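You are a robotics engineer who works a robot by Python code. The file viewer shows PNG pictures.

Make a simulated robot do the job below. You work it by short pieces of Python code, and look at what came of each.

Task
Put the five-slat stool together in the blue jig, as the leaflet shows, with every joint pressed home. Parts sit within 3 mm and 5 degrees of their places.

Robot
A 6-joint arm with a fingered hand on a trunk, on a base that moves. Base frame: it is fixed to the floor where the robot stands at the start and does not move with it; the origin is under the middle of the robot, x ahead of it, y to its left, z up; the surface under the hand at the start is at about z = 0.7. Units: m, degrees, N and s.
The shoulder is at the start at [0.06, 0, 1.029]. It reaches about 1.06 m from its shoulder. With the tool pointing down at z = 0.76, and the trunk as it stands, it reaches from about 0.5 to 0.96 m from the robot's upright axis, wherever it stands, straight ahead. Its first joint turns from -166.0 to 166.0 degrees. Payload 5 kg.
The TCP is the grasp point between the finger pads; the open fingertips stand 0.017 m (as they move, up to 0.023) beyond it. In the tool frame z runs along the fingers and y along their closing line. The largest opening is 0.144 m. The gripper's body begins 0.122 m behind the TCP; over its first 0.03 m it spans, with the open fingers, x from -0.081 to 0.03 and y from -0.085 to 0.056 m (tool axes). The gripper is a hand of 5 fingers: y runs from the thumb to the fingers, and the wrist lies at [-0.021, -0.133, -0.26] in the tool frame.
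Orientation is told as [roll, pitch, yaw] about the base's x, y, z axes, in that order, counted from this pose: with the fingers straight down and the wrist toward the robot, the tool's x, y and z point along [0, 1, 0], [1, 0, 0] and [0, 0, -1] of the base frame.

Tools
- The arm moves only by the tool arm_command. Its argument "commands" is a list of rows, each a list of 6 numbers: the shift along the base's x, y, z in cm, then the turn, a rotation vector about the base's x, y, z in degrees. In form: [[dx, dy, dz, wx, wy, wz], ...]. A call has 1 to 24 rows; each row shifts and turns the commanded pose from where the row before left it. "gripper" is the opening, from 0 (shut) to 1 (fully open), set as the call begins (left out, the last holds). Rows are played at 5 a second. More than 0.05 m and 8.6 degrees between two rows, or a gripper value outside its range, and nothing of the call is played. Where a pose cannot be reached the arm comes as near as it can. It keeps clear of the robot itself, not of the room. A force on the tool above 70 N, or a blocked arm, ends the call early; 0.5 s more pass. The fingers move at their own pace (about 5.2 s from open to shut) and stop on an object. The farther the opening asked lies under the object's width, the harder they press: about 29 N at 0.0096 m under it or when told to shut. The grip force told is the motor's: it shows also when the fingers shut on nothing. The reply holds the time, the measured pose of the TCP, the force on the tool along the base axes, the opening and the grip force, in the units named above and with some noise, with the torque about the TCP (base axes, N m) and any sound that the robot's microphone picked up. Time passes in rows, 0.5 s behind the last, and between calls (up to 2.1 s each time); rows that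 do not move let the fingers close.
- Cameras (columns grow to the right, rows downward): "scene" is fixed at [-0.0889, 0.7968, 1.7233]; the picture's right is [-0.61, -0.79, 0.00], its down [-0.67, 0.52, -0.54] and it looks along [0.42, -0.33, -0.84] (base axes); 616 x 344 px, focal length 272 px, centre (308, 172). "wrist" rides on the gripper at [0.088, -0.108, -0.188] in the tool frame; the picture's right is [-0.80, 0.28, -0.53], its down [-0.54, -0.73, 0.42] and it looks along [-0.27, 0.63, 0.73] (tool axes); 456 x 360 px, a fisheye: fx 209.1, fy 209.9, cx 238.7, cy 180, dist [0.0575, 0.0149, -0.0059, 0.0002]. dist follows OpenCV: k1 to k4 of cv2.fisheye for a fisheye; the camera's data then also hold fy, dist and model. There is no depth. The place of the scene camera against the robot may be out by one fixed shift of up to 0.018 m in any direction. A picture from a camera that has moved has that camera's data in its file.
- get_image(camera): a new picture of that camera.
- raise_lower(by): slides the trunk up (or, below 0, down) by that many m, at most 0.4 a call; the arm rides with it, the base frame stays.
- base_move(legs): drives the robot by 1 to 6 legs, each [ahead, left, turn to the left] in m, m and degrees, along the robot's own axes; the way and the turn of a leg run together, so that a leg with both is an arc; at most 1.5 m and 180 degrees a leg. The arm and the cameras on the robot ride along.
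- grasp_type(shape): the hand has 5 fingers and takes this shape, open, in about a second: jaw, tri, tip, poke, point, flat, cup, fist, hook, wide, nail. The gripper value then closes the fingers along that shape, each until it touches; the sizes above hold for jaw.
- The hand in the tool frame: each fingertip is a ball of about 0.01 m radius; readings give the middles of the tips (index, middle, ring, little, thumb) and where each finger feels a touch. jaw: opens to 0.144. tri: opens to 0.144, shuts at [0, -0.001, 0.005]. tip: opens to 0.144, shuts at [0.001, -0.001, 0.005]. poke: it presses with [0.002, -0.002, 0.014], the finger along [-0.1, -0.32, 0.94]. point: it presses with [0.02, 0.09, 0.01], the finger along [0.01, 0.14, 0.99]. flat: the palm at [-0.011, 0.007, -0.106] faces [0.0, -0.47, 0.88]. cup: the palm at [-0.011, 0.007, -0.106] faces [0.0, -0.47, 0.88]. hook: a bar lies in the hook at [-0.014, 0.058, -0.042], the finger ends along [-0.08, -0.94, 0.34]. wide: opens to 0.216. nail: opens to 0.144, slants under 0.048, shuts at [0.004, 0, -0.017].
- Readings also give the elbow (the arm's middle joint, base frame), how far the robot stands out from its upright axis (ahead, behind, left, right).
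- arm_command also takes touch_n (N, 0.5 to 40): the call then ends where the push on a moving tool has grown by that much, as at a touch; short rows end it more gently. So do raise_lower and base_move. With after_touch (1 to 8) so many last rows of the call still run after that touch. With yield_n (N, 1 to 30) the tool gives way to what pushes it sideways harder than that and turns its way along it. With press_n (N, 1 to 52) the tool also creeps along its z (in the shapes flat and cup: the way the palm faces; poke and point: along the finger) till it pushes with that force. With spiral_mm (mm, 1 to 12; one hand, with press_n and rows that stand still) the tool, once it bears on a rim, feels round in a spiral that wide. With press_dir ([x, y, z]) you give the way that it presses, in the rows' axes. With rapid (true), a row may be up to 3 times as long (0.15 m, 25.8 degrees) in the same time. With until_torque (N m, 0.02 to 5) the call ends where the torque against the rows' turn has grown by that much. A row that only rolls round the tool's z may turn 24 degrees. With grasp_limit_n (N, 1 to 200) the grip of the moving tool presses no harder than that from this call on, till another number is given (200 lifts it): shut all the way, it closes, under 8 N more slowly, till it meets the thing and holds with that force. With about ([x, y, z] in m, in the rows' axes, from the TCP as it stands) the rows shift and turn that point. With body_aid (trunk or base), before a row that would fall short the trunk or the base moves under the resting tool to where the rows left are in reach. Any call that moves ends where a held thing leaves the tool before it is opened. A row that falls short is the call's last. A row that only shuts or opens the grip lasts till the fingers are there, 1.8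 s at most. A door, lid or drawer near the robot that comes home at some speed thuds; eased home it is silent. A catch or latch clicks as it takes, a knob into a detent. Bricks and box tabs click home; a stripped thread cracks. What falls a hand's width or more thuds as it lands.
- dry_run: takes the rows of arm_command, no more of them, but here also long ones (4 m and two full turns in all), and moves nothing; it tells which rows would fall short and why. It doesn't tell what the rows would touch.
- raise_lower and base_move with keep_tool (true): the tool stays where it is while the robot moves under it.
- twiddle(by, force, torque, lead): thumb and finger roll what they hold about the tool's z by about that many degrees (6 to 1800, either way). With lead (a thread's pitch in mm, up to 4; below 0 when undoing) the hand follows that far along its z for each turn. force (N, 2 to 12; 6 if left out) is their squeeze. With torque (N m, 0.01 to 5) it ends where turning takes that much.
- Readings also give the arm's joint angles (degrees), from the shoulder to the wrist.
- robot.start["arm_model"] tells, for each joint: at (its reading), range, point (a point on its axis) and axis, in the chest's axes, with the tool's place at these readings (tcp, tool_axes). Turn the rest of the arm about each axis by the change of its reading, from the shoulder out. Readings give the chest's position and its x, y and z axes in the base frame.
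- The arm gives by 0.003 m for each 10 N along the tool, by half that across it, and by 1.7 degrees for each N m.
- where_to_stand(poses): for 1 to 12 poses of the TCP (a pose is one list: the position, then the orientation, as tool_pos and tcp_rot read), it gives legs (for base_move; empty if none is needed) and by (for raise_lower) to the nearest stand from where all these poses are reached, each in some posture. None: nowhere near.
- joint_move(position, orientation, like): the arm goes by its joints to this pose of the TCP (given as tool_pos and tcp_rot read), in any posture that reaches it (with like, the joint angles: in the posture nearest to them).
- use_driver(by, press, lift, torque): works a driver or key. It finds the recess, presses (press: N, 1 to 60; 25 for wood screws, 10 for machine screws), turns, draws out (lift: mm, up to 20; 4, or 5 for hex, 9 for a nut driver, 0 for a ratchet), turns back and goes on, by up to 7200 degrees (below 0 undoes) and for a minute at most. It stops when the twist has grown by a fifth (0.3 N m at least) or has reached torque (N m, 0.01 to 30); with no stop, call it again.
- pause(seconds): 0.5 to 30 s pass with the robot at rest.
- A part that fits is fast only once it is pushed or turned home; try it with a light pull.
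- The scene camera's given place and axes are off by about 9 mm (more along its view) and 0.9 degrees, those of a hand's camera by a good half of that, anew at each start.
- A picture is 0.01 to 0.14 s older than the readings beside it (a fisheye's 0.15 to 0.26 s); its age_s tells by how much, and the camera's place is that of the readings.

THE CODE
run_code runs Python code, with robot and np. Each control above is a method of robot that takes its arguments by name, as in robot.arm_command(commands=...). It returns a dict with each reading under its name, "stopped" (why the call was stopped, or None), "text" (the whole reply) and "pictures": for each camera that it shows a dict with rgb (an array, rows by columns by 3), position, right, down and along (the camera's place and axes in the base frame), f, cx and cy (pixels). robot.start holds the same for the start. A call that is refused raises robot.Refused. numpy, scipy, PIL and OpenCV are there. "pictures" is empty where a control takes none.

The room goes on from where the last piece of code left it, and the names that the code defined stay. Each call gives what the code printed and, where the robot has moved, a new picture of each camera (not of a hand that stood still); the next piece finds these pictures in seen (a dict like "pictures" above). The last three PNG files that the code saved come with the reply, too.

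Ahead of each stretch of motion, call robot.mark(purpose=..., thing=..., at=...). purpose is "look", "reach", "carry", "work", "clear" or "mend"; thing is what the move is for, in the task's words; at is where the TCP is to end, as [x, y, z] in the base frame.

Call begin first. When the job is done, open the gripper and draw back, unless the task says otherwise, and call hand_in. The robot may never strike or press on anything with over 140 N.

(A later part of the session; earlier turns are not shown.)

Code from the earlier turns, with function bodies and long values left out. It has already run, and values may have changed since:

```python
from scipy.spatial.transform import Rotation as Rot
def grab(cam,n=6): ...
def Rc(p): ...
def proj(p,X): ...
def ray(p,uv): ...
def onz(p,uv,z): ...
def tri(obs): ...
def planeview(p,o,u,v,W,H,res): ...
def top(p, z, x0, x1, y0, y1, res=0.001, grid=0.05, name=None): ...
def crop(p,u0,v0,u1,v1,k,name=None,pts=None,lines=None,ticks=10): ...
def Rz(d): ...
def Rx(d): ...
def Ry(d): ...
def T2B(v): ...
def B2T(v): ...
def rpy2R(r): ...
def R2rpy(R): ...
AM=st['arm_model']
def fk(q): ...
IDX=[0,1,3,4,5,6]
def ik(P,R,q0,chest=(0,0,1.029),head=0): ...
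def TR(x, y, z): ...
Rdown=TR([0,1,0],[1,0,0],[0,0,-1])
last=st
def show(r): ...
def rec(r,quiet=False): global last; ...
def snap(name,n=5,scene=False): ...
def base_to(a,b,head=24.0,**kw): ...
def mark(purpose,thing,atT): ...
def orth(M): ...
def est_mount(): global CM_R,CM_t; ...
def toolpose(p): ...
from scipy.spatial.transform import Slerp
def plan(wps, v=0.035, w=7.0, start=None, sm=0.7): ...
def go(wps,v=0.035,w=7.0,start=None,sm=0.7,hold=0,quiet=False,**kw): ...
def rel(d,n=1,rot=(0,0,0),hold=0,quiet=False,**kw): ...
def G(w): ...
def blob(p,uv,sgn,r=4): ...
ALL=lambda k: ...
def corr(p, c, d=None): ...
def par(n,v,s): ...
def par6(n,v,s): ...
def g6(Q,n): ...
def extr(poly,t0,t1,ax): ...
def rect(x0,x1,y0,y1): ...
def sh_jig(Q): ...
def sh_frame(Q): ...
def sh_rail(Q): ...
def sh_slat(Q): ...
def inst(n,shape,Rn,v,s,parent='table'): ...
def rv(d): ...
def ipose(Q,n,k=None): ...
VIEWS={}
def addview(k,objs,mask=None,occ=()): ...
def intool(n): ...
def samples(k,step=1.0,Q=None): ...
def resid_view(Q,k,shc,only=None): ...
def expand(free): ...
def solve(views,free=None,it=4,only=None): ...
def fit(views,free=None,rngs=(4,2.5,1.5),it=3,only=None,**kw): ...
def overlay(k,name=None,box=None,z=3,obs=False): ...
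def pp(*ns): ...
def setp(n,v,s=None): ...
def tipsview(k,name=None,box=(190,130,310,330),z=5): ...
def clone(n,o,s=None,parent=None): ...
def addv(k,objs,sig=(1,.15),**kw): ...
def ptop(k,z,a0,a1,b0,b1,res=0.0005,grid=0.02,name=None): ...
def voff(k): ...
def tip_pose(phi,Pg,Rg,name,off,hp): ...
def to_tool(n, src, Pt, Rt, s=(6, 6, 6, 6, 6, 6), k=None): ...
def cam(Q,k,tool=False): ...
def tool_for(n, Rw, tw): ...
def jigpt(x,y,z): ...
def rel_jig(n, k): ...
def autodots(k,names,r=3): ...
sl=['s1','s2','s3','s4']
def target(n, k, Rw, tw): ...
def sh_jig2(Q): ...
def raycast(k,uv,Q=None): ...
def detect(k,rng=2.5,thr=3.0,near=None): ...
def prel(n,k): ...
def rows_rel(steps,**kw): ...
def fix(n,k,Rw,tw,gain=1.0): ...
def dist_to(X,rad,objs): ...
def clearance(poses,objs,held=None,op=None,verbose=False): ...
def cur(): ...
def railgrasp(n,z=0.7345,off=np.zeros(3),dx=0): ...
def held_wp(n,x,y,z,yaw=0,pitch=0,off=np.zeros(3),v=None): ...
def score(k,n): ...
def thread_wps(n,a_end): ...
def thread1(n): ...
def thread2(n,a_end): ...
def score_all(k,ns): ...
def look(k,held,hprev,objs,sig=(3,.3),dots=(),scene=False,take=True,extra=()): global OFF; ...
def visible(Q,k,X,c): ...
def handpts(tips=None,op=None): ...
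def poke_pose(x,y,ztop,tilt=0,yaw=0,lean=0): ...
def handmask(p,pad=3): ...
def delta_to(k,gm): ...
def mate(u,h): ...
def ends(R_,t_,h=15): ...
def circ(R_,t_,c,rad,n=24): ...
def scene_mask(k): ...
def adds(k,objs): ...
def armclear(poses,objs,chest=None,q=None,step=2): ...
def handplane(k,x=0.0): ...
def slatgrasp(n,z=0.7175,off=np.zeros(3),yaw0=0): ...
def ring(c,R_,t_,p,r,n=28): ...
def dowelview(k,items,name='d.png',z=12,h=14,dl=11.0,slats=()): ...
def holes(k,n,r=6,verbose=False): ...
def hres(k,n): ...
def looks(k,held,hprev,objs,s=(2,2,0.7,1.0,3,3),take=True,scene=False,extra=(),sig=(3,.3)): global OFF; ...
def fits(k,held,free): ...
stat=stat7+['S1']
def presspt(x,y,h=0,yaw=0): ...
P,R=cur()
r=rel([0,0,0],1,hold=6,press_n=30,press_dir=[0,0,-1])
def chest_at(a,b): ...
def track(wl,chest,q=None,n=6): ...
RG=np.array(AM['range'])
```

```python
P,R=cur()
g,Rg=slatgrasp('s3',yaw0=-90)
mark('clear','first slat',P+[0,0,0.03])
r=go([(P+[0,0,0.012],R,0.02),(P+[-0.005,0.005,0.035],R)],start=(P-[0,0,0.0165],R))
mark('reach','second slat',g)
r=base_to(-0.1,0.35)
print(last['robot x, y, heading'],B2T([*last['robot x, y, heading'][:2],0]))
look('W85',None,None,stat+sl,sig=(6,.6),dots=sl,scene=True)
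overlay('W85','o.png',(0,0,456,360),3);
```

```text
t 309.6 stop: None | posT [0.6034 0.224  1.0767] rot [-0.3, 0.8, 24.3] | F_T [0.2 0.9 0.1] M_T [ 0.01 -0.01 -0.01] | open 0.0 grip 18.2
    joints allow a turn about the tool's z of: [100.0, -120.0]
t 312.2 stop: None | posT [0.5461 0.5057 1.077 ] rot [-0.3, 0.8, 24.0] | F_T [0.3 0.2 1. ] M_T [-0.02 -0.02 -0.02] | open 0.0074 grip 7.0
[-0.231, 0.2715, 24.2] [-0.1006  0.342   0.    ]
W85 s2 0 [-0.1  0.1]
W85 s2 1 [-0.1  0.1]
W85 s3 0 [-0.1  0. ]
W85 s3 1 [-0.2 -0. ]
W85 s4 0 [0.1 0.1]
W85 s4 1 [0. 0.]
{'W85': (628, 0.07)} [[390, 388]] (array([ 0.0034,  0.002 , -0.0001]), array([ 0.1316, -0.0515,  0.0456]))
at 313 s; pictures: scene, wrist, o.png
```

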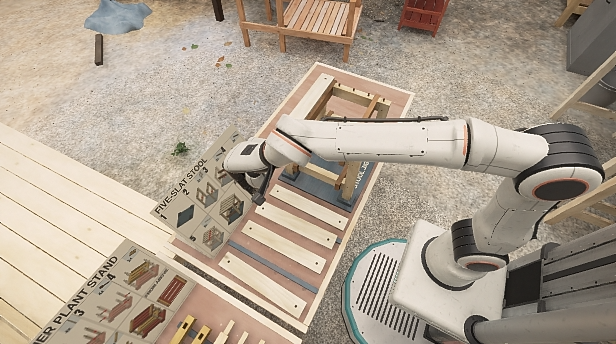

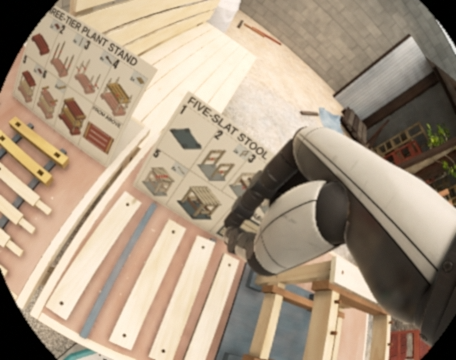

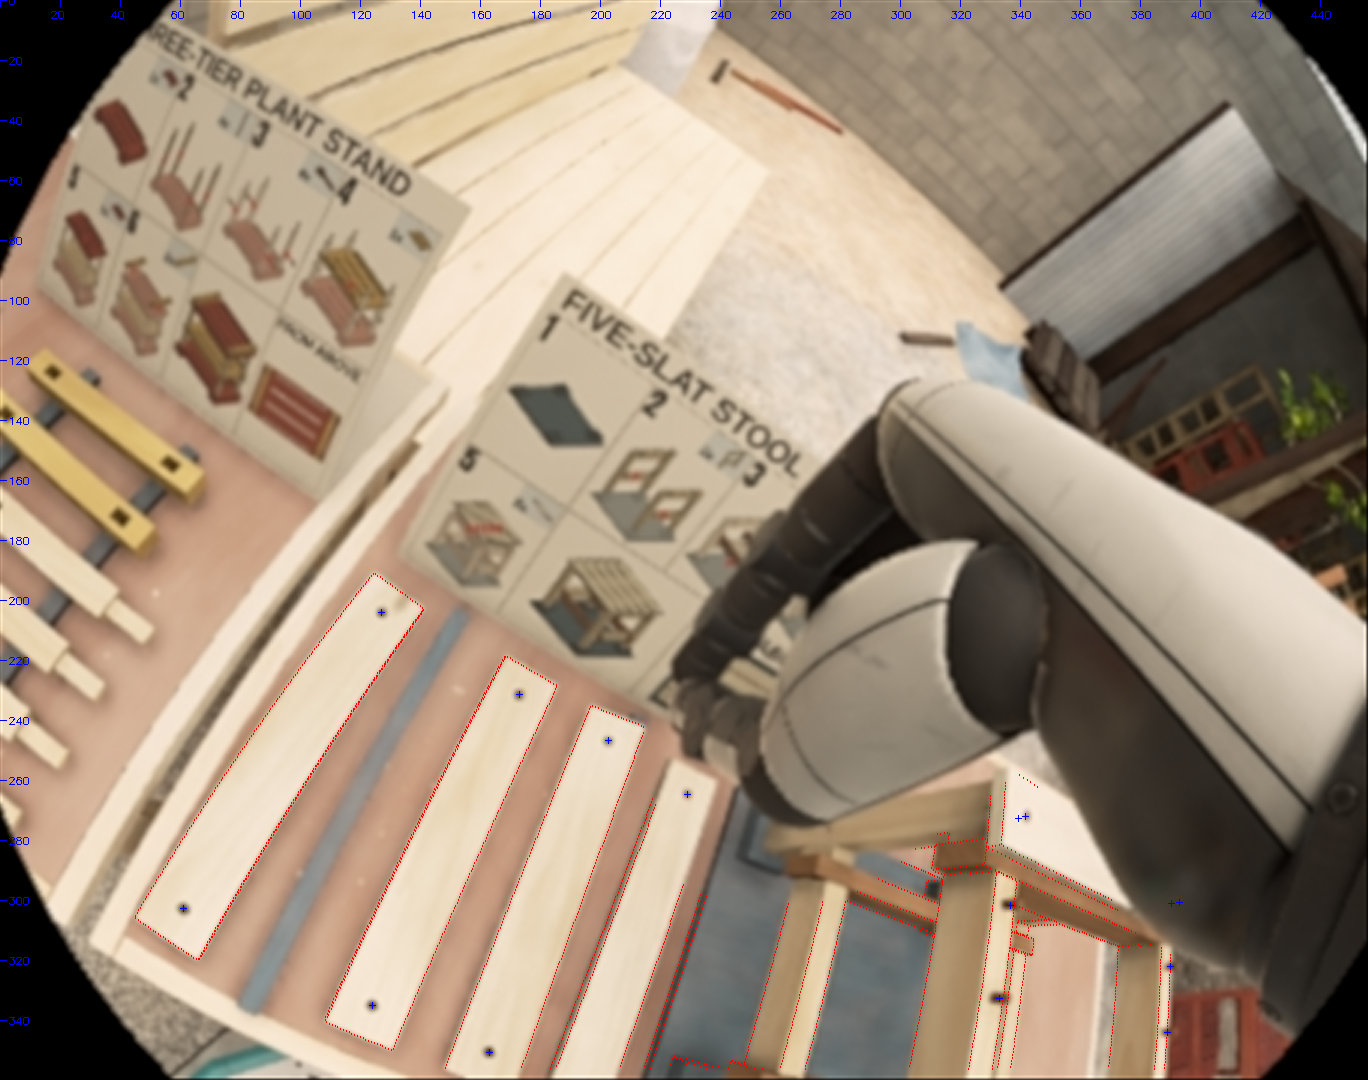

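```python
OFF=voff('W85')[0]
g,Rg=slatgrasp('s3',off=OFF,yaw0=-90)
wps=[(g+[0,0,0.11],Rg),(g+[0,0,0.035],Rg,0.025)]
rows,poses=plan(wps);c=clearance(poses,stat+sl,op=0.07);ac=armclear(poses,stat,step=1);print(min(o[0] for o in ac),ac[-1])
d=robot.dry_run(commands=rows)['text'];print(d)
if 'every row' in d:
    r=go(wps,gripper=G(0.069))
    look('W86',None,None,stat+sl,dots=sl,extra=sl)
    overlay('W86','o.png',(0,0,456,360),3)
    print(delta_to('W86',slatgrasp('s3')[0]),last['fingertips'],last['joint angles'])
```

```text
hand clearance (29.4, 's3', 0) at row 18.0 pt [0.004 0.045 0.006 0.01 ]
(272.3, 'FL') ((272.3, 'FL'), 0, [-31, 41, 0, 93, -57, 84, 115])
every row is in reach
fingertips at the last pose, as now bent (base frame): [[0.238, 0.66, 0.748], [0.221, 0.662, 0.831], [0.199, 0.655, 0.842], [0.182, 0.65, 0.849], [0.228, 0.67, 0.752]]
t 316.8 stop: None | posT [0.4826 0.5098 0.7517] rot [-0.1, -0.5, -65.7] | F_T [-0.9 -0.6  0.3] M_T [-0.01  0.01 -0.03] | open 0.0691 grip 0.2
    joints allow a turn about the tool's z of: [110.0, -90.0]
W86 s1 1 [-0.3  0.1]
W86 s2 1 [ 0.2 -0.1]
W86 s3 1 [ 1.4 -0.3]
{'W86': (1017, 0.06)} [[542, 542]] (array([0.0053, 0.0009, 0.0004]), array([ 0.1457,  0.2662, -0.0807]))

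 s1 [478.45 322.82   0.     0.     0.    -0.33] [0.32 0.38 0.   0.   0.   0.2 ] 
 s2 [487.01 413.39   8.59 -16.18  -0.06   1.47] [0.49 1.63 1.7  0.73 0.69 0.5 ] 
 s3 [486.03 512.16   0.     0.     0.     0.28] [0.44 0.23 0.   0.   0.   0.11] 
 s4 [484.31 663.13   0.     0.     0.    -2.61] [0.61 0.57 0.   0.   0.   0.28] 
[ -2.6393   0.1343 -33.4473] [[-0.0004, 0.045, 0.0061], [-0.0122, -0.0059, -0.0656], [-0.0366, -0.0104, -0.0785], [-0.0503, -0.0119, -0.0877], [-0.0001, -0.0464, 0.0034]] [-30.6, 41.3, 0.0, 92.8, -57.7, 83.9, 114.8]
at 317 s; pictures: scene, wrist, o.png
```

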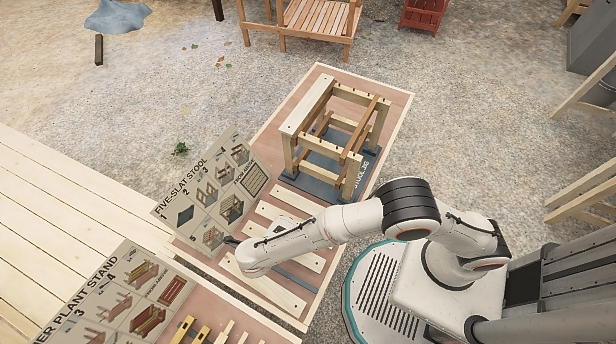

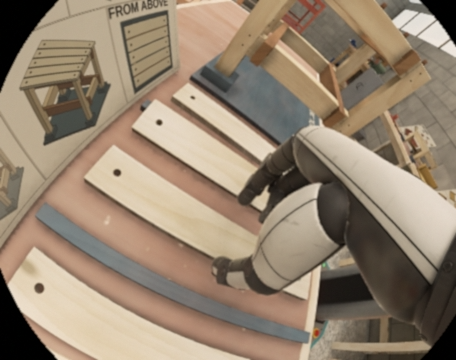

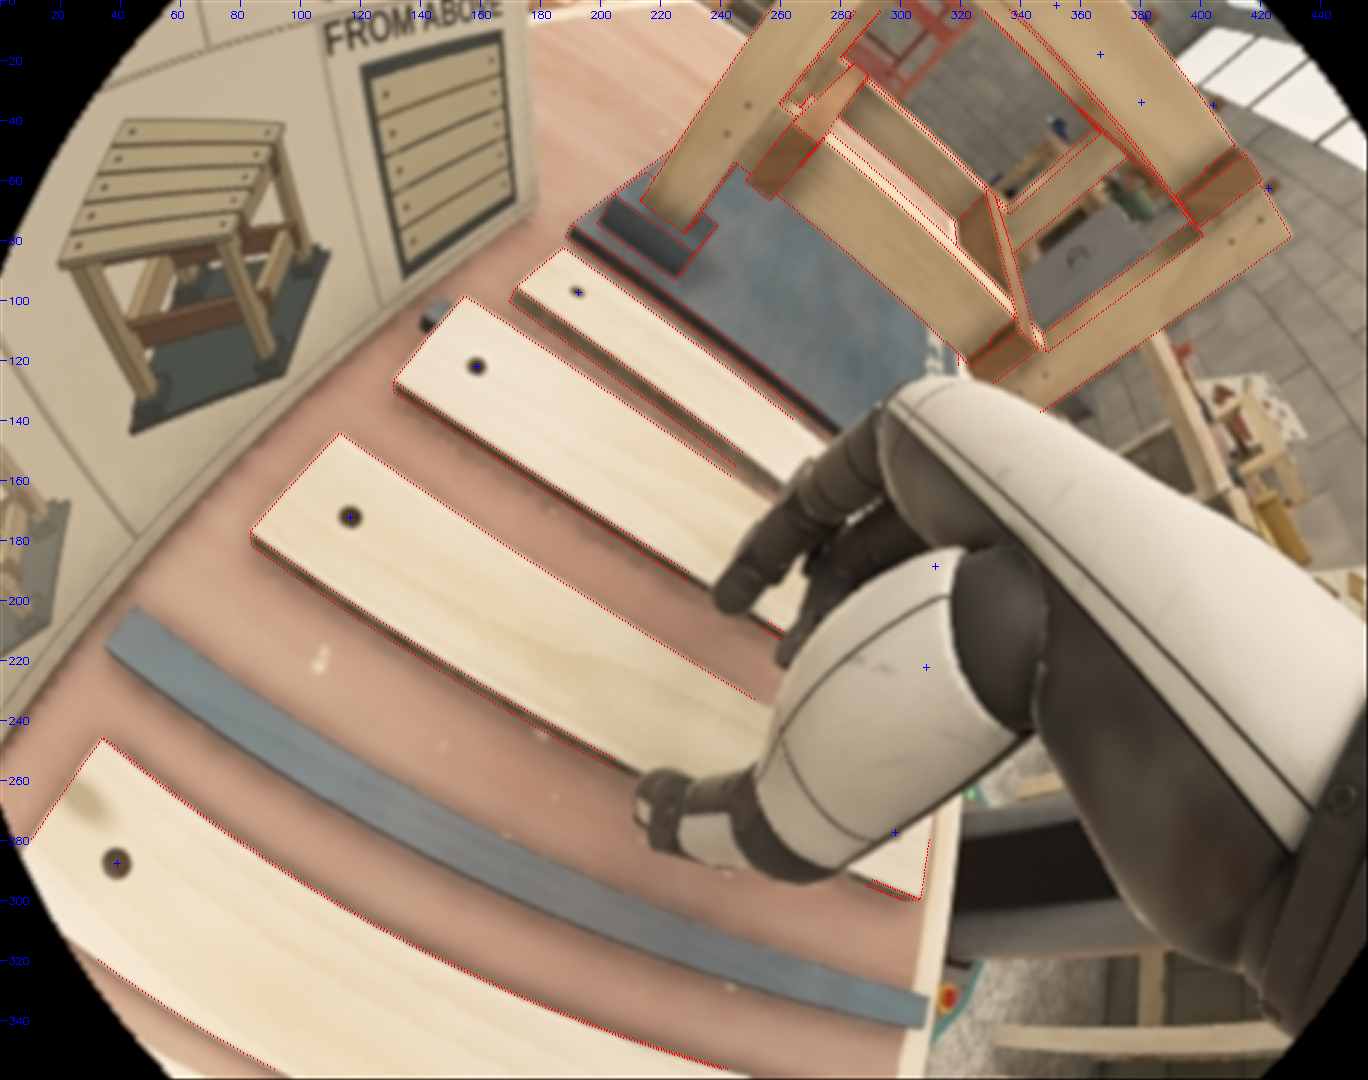

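```python
def down_pinch(d,rot=(0,0,0)):
    h=-d[2];rot=np.array(rot)/2
    r=rows_rel([(d[0]*0.55,d[1]*0.55,-(h-9)*0.55,*rot),(d[0]*0.35,d[1]*0.35,-(h-9)*0.45,*rot),(0,0,-5),(0,0,-3),(0,0,-2),(0,0,-2),(0,0,-2)],touch_n=3)
    print(cur()[0])
    if cur()[0][2]<0.7195:
        r=rel([0,0,0],1,gripper=0,hold=1,press_n=3,press_dir=[0,0,-1],grasp_limit_n=20);print(last['fingertips']);return True
    return False
def carry_wps(h,x,roll=-4,z=345,off=None,out=0.0):
    P,R=cur();o=OFF if off is None else off
    def hw(x_,y_,z_,yaw=0,rl=roll,v=None):
        Rj,t_=jigpt(x_,y_,z_);P_,R_=tool_for(h,Rj@Rz(yaw-0.15)@Ry(rl),t_);return (P_-o,R_) if v is None else (P_-o,R_,v)
    return [(P+[0,0,0.02],R,0.012),(P+[0,out,0.14],R),(np.array([0.475,np.clip(P[1]+out,0.40,0.56),1.02]),Rz(18)@R),hw(x*0.5,260,385,yaw=-50,rl=roll/2),hw(x,25,372),hw(x-0.5,-2.3,362,v=0.025),hw(x-0.5,-2.3,z,v=0.015)]
ok=down_pinch(delta_to('W86',slatgrasp('s3')[0]))
if ok:
    looks('W87','s3h0','s5h2',stat+['s1','s2','s4'],s=(3,3,1,1.5,3,3))
    overlay('W87','o.png',(20,50,400,340),3)
    wps=carry_wps('s3h0',61,off=np.array([0.003,0.002,0]),z=336)
    rows,poses=plan(wps,v=0.032,w=6)
    c=clearance(poses,stat,held='s3h0',verbose=True);ac=armclear(poses,stat,step=1);print(min(o[0] for o in ac),ac[-1],len(rows))
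    d=robot.dry_run(commands=plan(wps,v=0.06,w=12)[0])['text'];print(d)
```

```text
t 319.2 stop: stopped in row 7: the force on the tool changed by as much as was asked; the commanded pose now lies on the row's line, as far along as the tool got | posT [0.4792 0.513  0.7164] rot [-0.1, -0.2, -65.7] | F_T [0.  0.8 1.1] M_T [0.02 0.01 0.  ] | open 0.0689 grip 0.0
    touch: [[0.004, 0.0474, 0.0176], -, -, -, [0.0054, -0.0505, 0.017]]
    joints allow a turn about the tool's z of: [110.0, -90.0]
    stopped in row 7: the force on the tool changed by as much as was asked; the commanded pose now lies on the row's line, as far along as the tool got
[0.4799 0.5131 0.7167]
t 321.1 stop: None | posT [0.4799 0.512  0.7167] rot [0.0, -0.1, -65.7] | F_T [0.2 1.7 3.2] M_T [0.08 0.02 0.  ] | open 0.0507 grip 19.7
    mean force: [-0.28, 0.83, 2.83]
    touch: [[0.0, 0.0271, 0.0061], -, -, -, [0.0001, -0.0294, 0.006]]
    joints allow a turn about the tool's z of: [110.0, -90.0]
[[0.0007, 0.0336, 0.0044], [-0.0126, -0.0052, -0.0793], [-0.0351, -0.0089, -0.0874], [-0.0505, -0.01, -0.0963], [0.0001, -0.0368, 0.0035]]
{'W87': (812, 0.05)} [357, 357] (array([0.0052, 0.0009, 0.0011]), array([ 0.2391,  0.2028, -0.033 ]))
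   holes [(0, [315.02, 273.5], np.float64(8.1)), (1, [117.67, 155.49], np.float64(8.8))] [[0.02, 0.03], [-0.02, -0.15]]
   in hand [-0.48  0.53 16.59  0.36  0.04 -0.15]
s3h0 W87 in jig: [  3.32 437.81   0.4 ] [  0.2    0.45 -89.83]
   ends [array([-141.9,  437.4,    0.8]), array([148.5, 438.3,   0. ])]
hand clearance (17.4, 'S1', 0) at row 31.0 pt [0.001 0.034 0.004 0.01 ]
held clearance (15.8, 'S1', 14) at row 31.0
[194.5, 195.3, 197.8, 203.4, 209.2, 209.5, 212.5, 212.0, 208.5, 205.3, 203.1, 201.8, 197.3, 182.8, 165.8, 150.0, 136.4, 117.4, 101.2, 87.0, 74.5, 68.1, 64.8, 61.9, 59.3, 57.0, 54.7, 50.9, 42.7, 30.9, 20.9, 17.4] [217.0, 217.1, 217.1, 217.9, 221.9, 230.2, 235.7, 233.5, 230.8, 225.9, 213.9, 203.9, 185.8, 154.5, 118.1, 85.2, 60.7, 57.8, 67.7, 70.9, 70.2, 65.8, 59.7, 57.1, 55.5, 54.0, 52.3, 48.8, 39.8, 28.2, 18.9, 15.8]
(236.1, 'T1') ((236.1, 'T1'), 0, [35, 12, 0, 92, 19, 52, -65]) 31
every row is in reach
fingertips at the last pose, as now bent (base frame): [[0.495, 0.299, 1.051], [0.458, 0.269, 1.13], [0.464, 0.247, 1.14], [0.469, 0.231, 1.148], [0.431, 0.27, 1.046]]
at 321 s; pictures: scene, wrist, o.png
```

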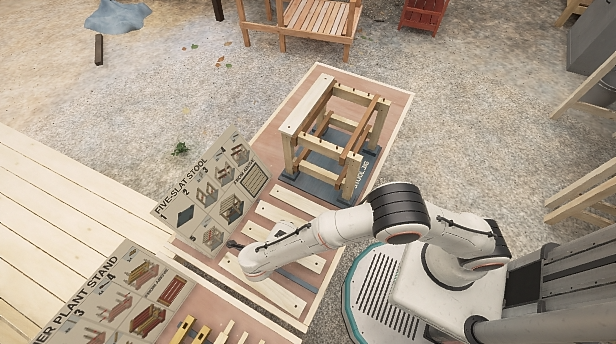

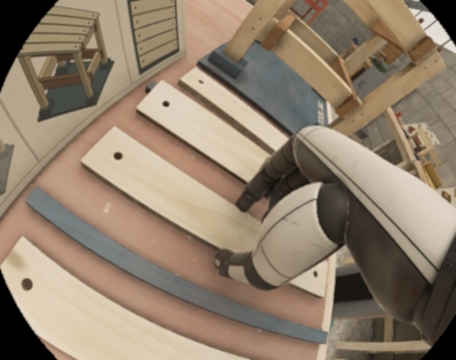

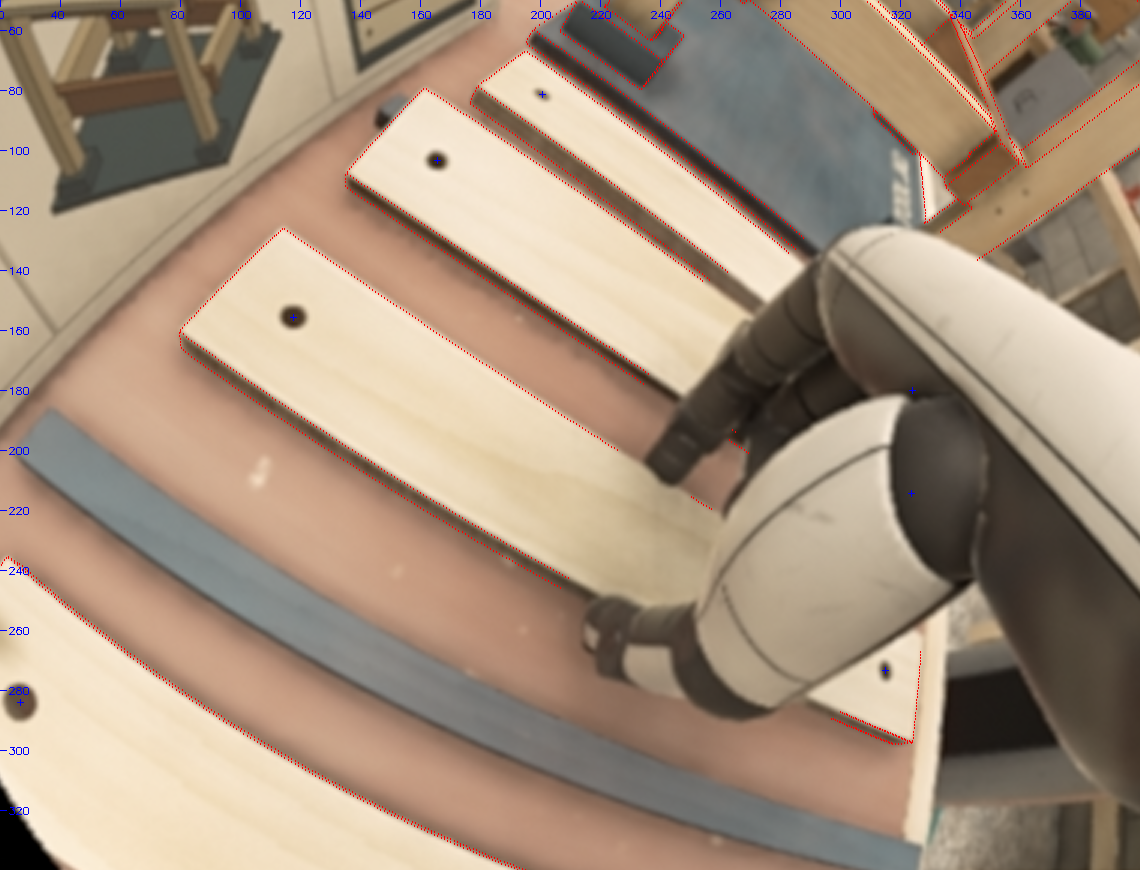

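```python
ROLL=-6;OFF=np.array([0.003,0.002,0])
wps=carry_wps('s3h0',61,roll=ROLL,z=334)
mark('carry','second slat',wps[-1][0]-[0,0,0.016])
r=go(wps,v=0.032,w=6)
Rh,th=looks('W88','s3h1','s3h0',stat,scene=True)
overlay('W88','o.png',(0,60,400,360),3.3)
Rw,tw=mate(61,311);print(fix('s3h1','W88',Rw@Ry(ROLL),[tw[0],tw[1],325]))
```

```text
t 324.8 stop: None | posT [0.4966 0.3935 1.0742] rot [0.2, -2.0, -33.7] | F_T [-0.4 -1.4 -1.6] M_T [-0.05 -0.01 -0.03] | open 0.0507 grip 20.1
    touch: [[-0.0003, 0.0263, 0.0061], -, -, -, [0.0003, -0.0285, 0.0062]]
    joints allow a turn about the tool's z of: [70.0, -170.0]
t 328.9 stop: None | posT [0.5397 0.0706 1.0498] rot [0.2, -6.3, 23.9] | F_T [ 0.  -0.4 -1. ] M_T [ 0.04  0.   -0.01] | open 0.05 grip 19.8
    touch: [[-0.0003, 0.0273, 0.0051], -, -, -, [-0.0013, -0.0289, 0.0061]]
    joints allow a turn about the tool's z of: [20.0, -80.0]
{'W88': (773, 0.05)} [349, 353] (array([ 0.0006,  0.0014, -0.0006]), array([ 0.0824, -0.2692,  0.006 ]))
   holes [(0, [316.08, 272.52], np.float64(7.7)), (1, [117.22, 157.38], np.float64(8.7))] [[-0.02, 0.04], [-0.01, -0.04]]
   in hand [-1.04  0.66 16.53  0.16 -0.52 -0.68]
s3h1 W88 in jig: [ 57.87  -4.79 333.17] [-0.42 -6.42  0.28]
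   ends [array([  58.5, -150. ,  334.3]), array([ 57.2, 140.4, 332.1])]
   mate [  60.  -147.   322.2] [ 60.9 142.8 322.1]
[ 2.7074  2.582  -8.143   0.4297  0.4242 -0.427 ]
at 329 s; pictures: scene, wrist, o.png
```

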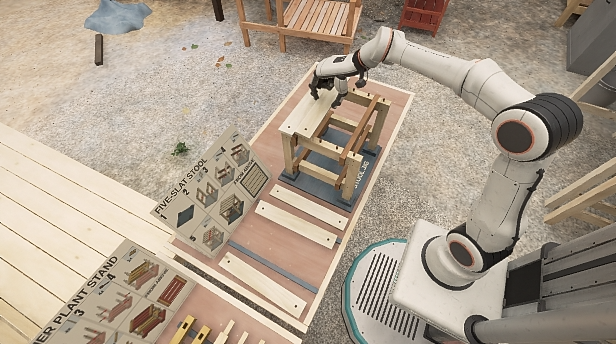

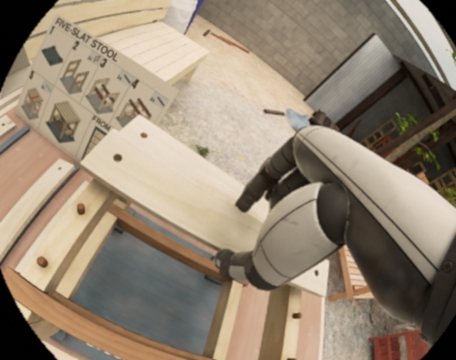

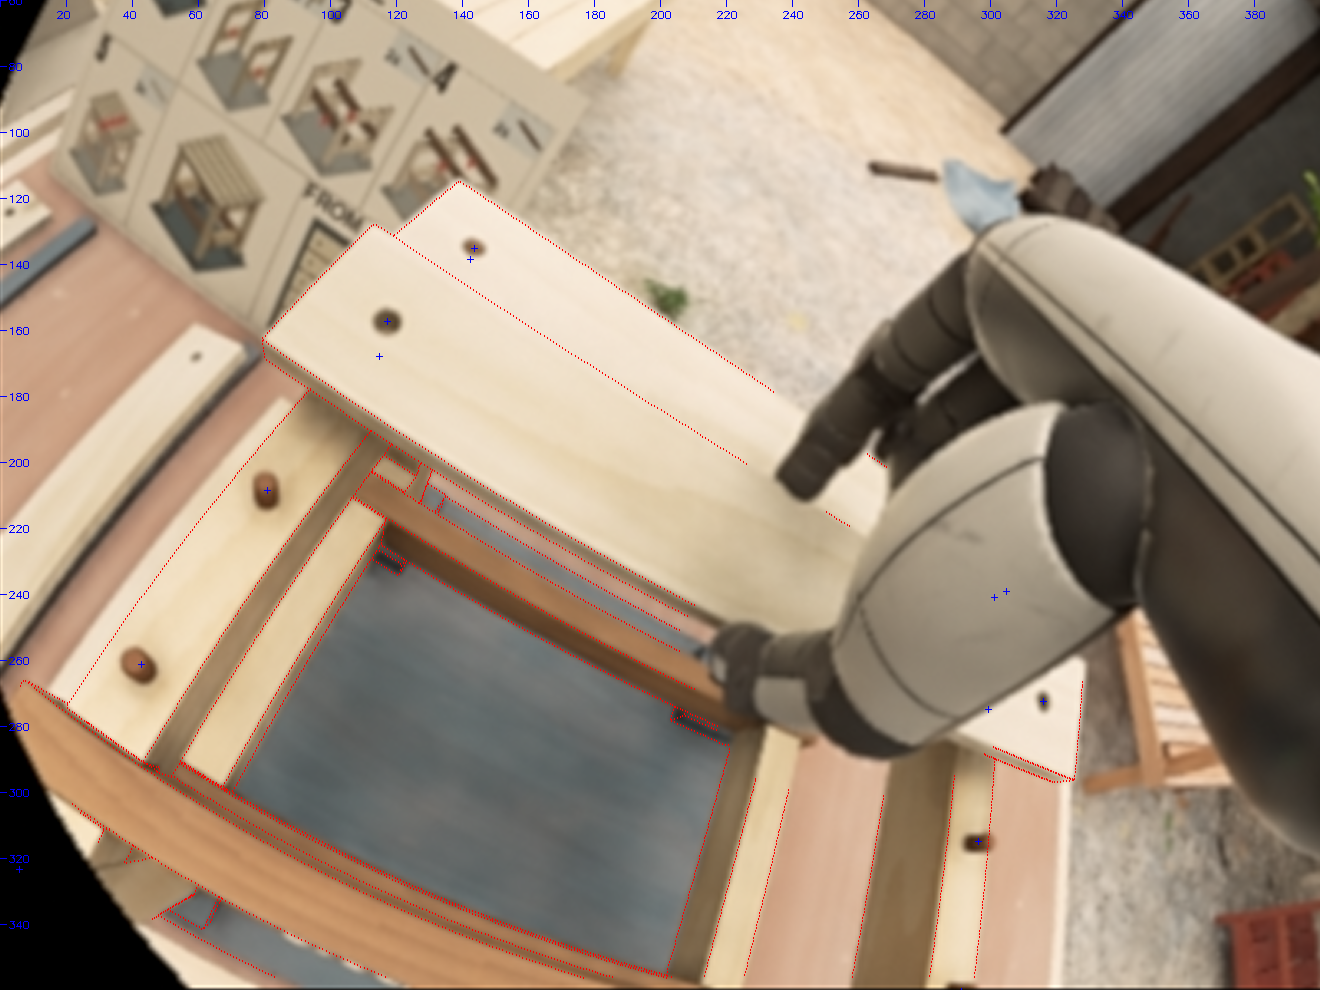

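```python
def sfix(h,k,x,z,roll=None):
    Rw,tw=mate(x,311);f=fix(h,k,Rw@Rz(0.08)@Ry(ROLL if roll is None else roll),[tw[0]+0.3,tw[1]+0.1,z]);f[4]=0;print('   fix',f.round(2));return f
f=sfix('s3h1','W88',61,325.5)*[1,1,1,0.7,1,0.85]
r=rows_rel([f/2,f/2])
Rh,th=looks('W89','s3h2','s3h1',stat)
f=sfix('s3h2','W89',61,324)
```

```text
mate [  60.  -147.   322.2] [ 60.9 142.8 322.1]
   fix [ 3.01  2.68 -7.64  0.43  0.   -0.35]
t 329.6 stop: None | posT [0.5428 0.0727 1.0448] rot [0.2, -6.3, 23.9] | F_T [ 0.4  0.9 -0.9] M_T [ 0.01 -0.01 -0.04] | open 0.05 grip 20.7
    touch: [[0.0007, 0.0265, 0.0052], -, -, -, [-0.0016, -0.0294, 0.0055]]
    joints allow a turn about the tool's z of: [20.0, -80.0]
{'W89': (862, 0.07)} [372, 373] (array([-0.0018,  0.001 ,  0.0023]), array([ 0.0114, -0.1854,  0.0858]))
   holes [(0, [316.08, 272.51], np.float64(7.7)), (1, [117.22, 157.43], np.float64(8.7))] [[-0.03, 0.06], [-0.0, -0.0]]
   in hand [-1.06  0.67 16.52  0.15 -0.51 -0.7 ]
s3h2 W89 in jig: [ 60.57  -2.93 329.38] [-0.46 -6.38  0.3 ]
   ends [array([  61.3, -148.1,  330.6]), array([ 59.9, 142.3, 328.2])]
   mate [  60.  -147.   322.2] [ 60.9 142.8 322.1]
   fix [ 0.31  0.81 -5.35  0.47  0.   -0.37]
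at 330 s; pictures: scene, wrist
```

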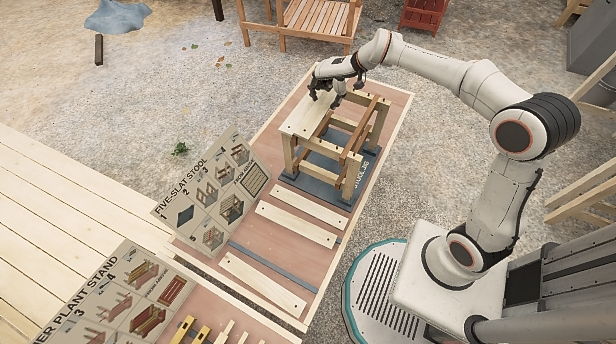

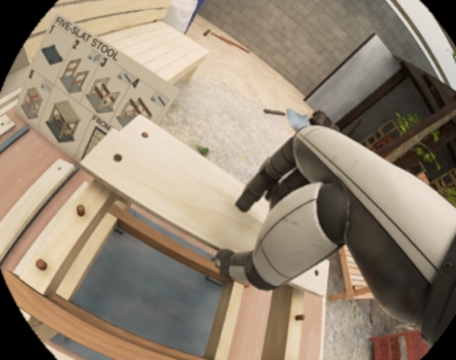

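```python
Rh,th=looks('W90','s3h3','s3h2',stat)
f=sfix('s3h3','W90',61,324);print(VIEWS['W90']['tool'][0],VIEWS['W89']['tool'][0])
```

```text
{'W90': (858, 0.07)} [369, 372] (array([-0.0019,  0.001 ,  0.0023]), array([ 0.009 , -0.1909,  0.0868]))
   holes [(0, [316.08, 272.52], np.float64(7.6)), (1, [117.22, 157.43], np.float64(8.7))] [[-0.03, 0.06], [-0.0, -0.0]]
   in hand [-1.05  0.67 16.52  0.12 -0.52 -0.7 ]
s3h3 W90 in jig: [ 60.55  -2.91 329.36] [-0.47 -6.41  0.3 ]
   ends [array([  61.2, -148.1,  330.6]), array([ 59.9, 142.3, 328.1])]
   mate [  60.  -147.   322.2] [ 60.9 142.8 322.1]
   fix [ 0.34  0.78 -5.34  0.48  0.   -0.36]
[0.5442 0.0733 1.044 ] [0.5442 0.0733 1.044 ]
at 330 s; pictures: none, as the robot has not moved
```

```python
r=rows_rel([f*[0.7,0.7,0.75,0.4,1,0.5]])
Rh,th=looks('W91','s3h4','s3h3',stat)
f=sfix('s3h4','W91',61,323)
```

```text
t 330.2 stop: None | posT [0.5437 0.0745 1.0409] rot [0.5, -6.1, 23.4] | F_T [-0.  -0.5  1.3] M_T [-0.04  0.02  0.06] | open 0.05 grip 20.8
    touch: [[0.0005, 0.0266, 0.0053], -, -, -, [-0.0007, -0.0294, 0.0054]]
    joints allow a turn about the tool's z of: [20.0, -80.0]
{'W91': (824, 0.07)} [366, 366] (array([ 0.0012,  0.0024, -0.0005]), array([-0.1209, -0.323 ,  0.152 ]))
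   holes [(0, [315.93, 272.13], np.float64(7.8)), (1, [116.87, 157.66], np.float64(8.8))] [[-0.02, 0.03], [-0.01, 0.03]]
   in hand [-0.98  0.63 16.52  0.32 -0.39 -0.92]
s3h4 W91 in jig: [ 61.65  -0.43 324.41] [-0.08 -6.05  0.17]
   ends [array([  62.1, -145.6,  324.6]), array([ 61.2, 144.8, 324.2])]
   mate [  60.  -147.   322.2] [ 60.9 142.8 322.1]
   fix [-0.86 -1.6  -1.41  0.09  0.   -0.26]
at 330 s; pictures: scene, wrist
```

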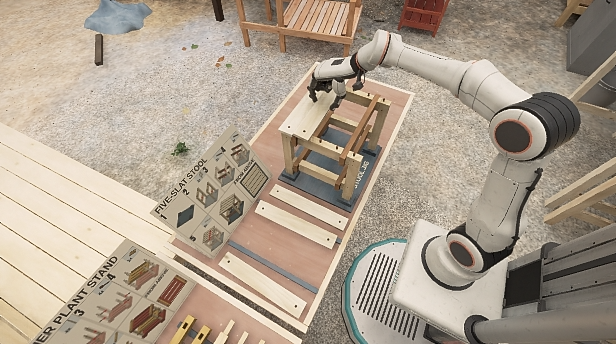

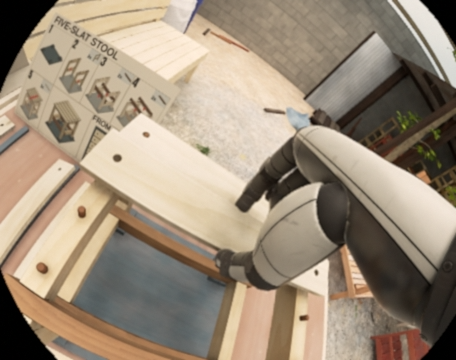

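```python
r=rows_rel([(-0.4,-0.8,0,0,0,-0.1),(-0.4,-0.7,-0.7,0,0,-0.1)]+[(0,0,-1.5)]*6,touch_n=4)
Rh,th=looks('W92','s3h5','s3h4',stat)
f=sfix('s3h5','W92',61,318)
overlay('W92','o.png',(0,60,400,360),3.3);dowelview('W92',[('FL',1),('FR',1)],slats=['s3h5']);
```

```text
t 331.8 stop: stopped in row 6: the force on the tool changed by as much as was asked; the commanded pose now lies on the row's line, as far along as the tool got | posT [0.5418 0.073  1.0382] rot [0.7, -6.3, 23.2] | F_T [-0.1 -1.4 -0.3] M_T [-0.04 -0.07  0.02] | open 0.0485 grip 20.5
    touch: [[-0.0004, 0.0281, 0.0067], -, -, -, [-0.001, -0.0286, 0.0058]]
    joints allow a turn about the tool's z of: [20.0, -80.0]
    stopped in row 6: the force on the tool changed by as much as was asked; the commanded pose now lies on the row's line, as far along as the tool got
{'W92': (863, 0.07)} [370, 371] (array([-0.0006,  0.0031, -0.    ]), array([ 0.0707, -0.1689, -0.1236]))
   holes [(0, [316.04, 272.35], np.float64(7.8)), (1, [117.34, 157.84], np.float64(8.7))] [[-0.03, 0.05], [-0.02, 0.01]]
   in hand [-1.43  0.6  16.73  0.81 -0.44 -0.84]
s3h5 W92 in jig: [ 60.09  -1.97 320.94] [ 0.14 -5.79 -0.09]
   ends [array([  59.9, -147.2,  320.6]), array([ 60.3, 143.2, 321.3])]
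   mate [  60.  -147.   322.2] [ 60.9 142.8 322.1]
   fix [ 0.61  0.   -2.96 -0.14  0.   -0.01]
at 332 s; pictures: scene, wrist, o.png, d.png
```

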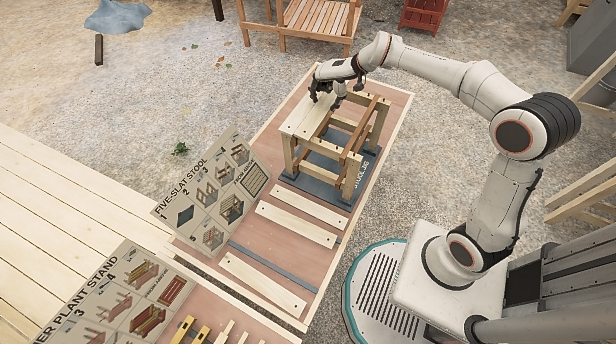

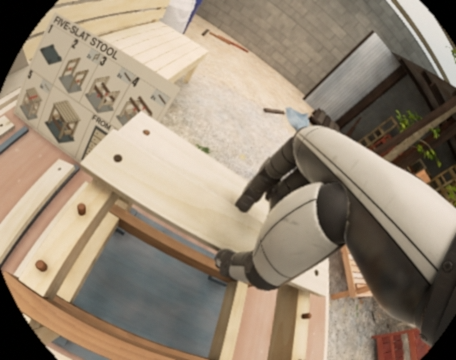

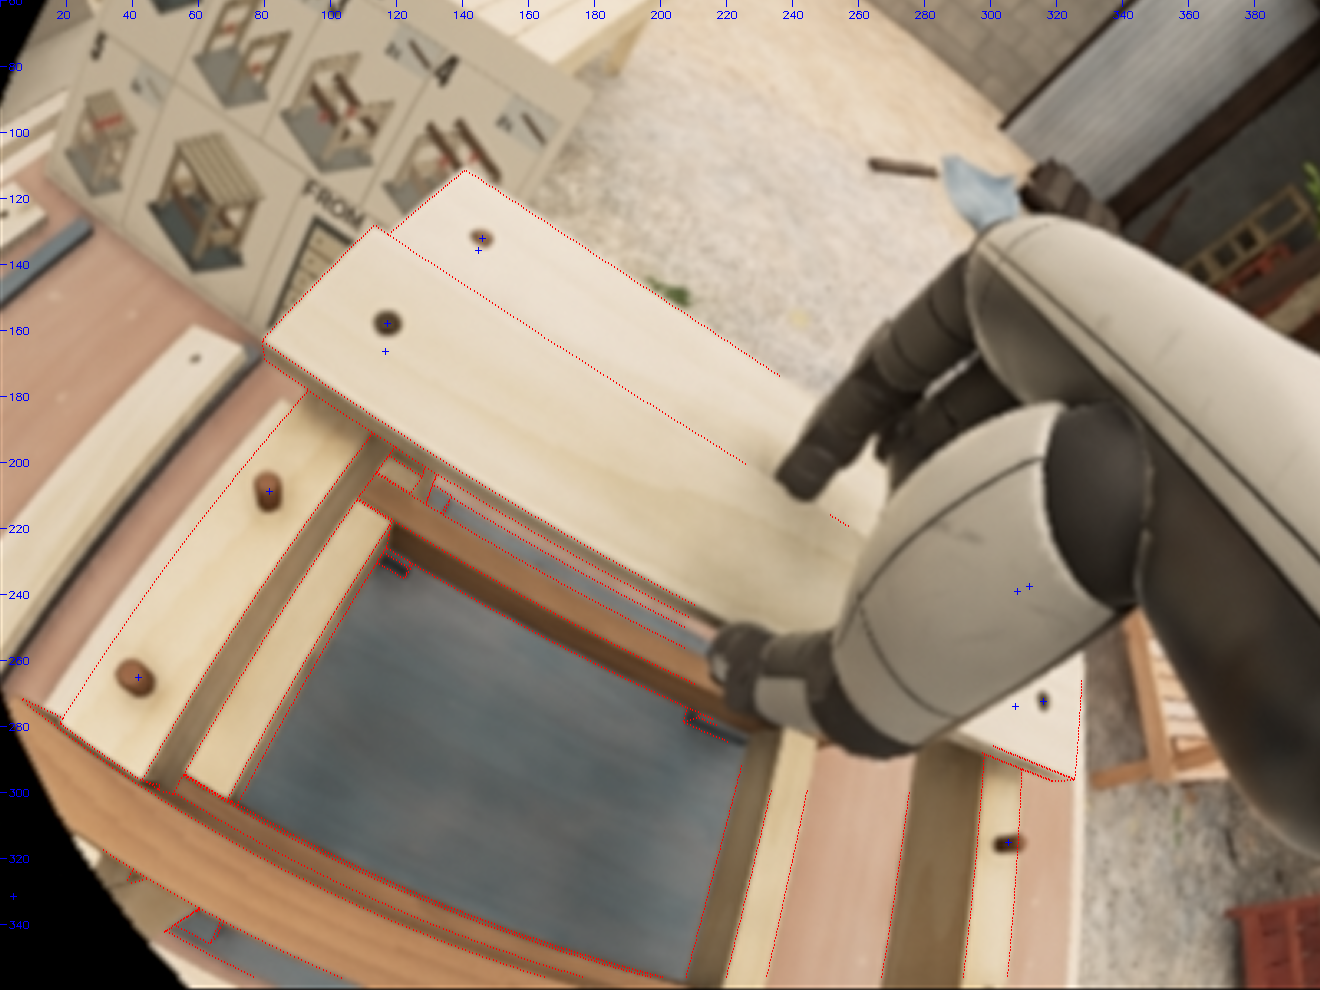

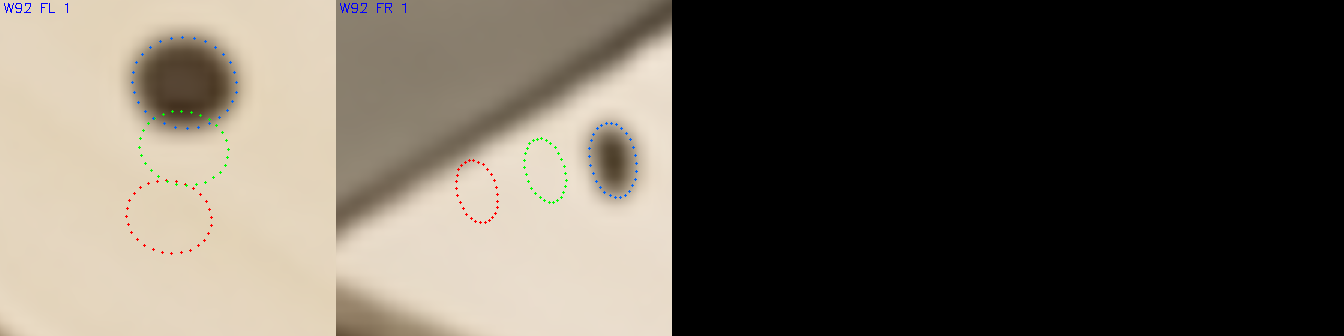

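```python
r=rel([0,0,0],1,hold=2,press_n=5,press_dir=[0,0,-1])
Rh,th=looks('W93','s3h6','s3h5',stat)
print(last['fingertips'])
```

```text
t 332.7 stop: None | posT [0.5419 0.0729 1.038 ] rot [0.6, -6.5, 23.3] | F_T [ 0.2 -1.4  3.4] M_T [ 0.   -0.17 -0.01] | open 0.048 grip 19.8
    mean force: [-0.47, -0.89, 2.2]
    touch: [[0.0002, 0.0287, 0.009], -, -, -, [-0.001, -0.0291, 0.0065]]
    joints allow a turn about the tool's z of: [20.0, -90.0]
{'W93': (858, 0.07)} [370, 369] (array([-0.0003,  0.0018, -0.0012]), array([ 0.024 , -0.0398, -0.0107]))
   holes [(0, [315.92, 272.5], np.float64(7.6)), (1, [117.14, 157.85], np.float64(8.8))] [[-0.03, 0.05], [-0.03, -0.01]]
   in hand [-1.21  0.45 16.89  0.85 -0.5  -0.77]
s3h6 W93 in jig: [ 60.45  -1.8  320.63] [ 0.05 -5.81 -0.12]
   ends [array([  60.2, -147. ,  320.5]), array([ 60.7, 143.4, 320.8])]
[[-0.0011, 0.0337, 0.0065], [-0.0113, -0.0029, -0.083], [-0.0349, -0.0066, -0.093], [-0.0514, -0.0078, -0.1006], [-0.0013, -0.0368, 0.0037]]
at 333 s; pictures: scene, wrist
```

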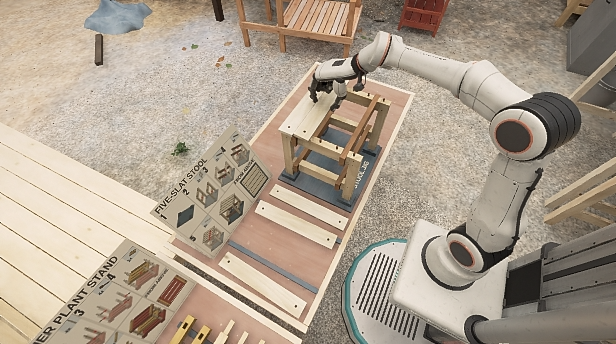

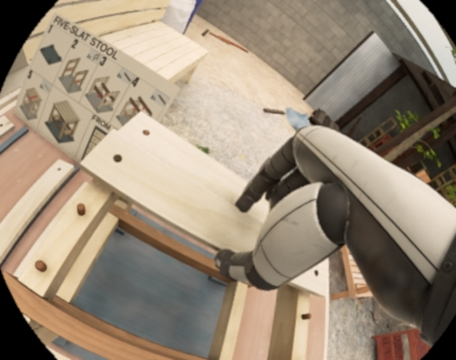

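```python
inst('S2',sh_slat,np.eye(3),[60.6,-2.0,311,0,0,-0.1],[1,1,6,2,3,.25],'jig')
P,R=cur()
mark('clear','second slat',P+[0,0,0.02])
r=rel([0,0,0],1,gripper=G(0.066))
look('W94',None,None,stat+['S2'],extra=['S2'])
overlay('W94','o.png',(0,60,400,360),3.3);
```

```text
t 334.8 stop: None | posT [0.5415 0.073  1.0381] rot [0.6, -6.5, 23.3] | F_T [-0.9  0.7  0.8] M_T [ 0.03  0.02 -0.01] | open 0.0649 grip 0.1
    mean force: [0.08, -0.24, 0.06]
    joints allow a turn about the tool's z of: [20.0, -80.0]
{'W94': (919, 0.07)} [[440, 439]] (array([-0.0006,  0.0019, -0.0011]), array([ 0.0436, -0.0795, -0.0146]))

 S2 [ 60.35  -2.05 312.24   0.23   0.32  -0.03] [0.33 0.45 0.37 0.24 0.39 0.14]
at 335 s; pictures: scene, wrist, o.png
```

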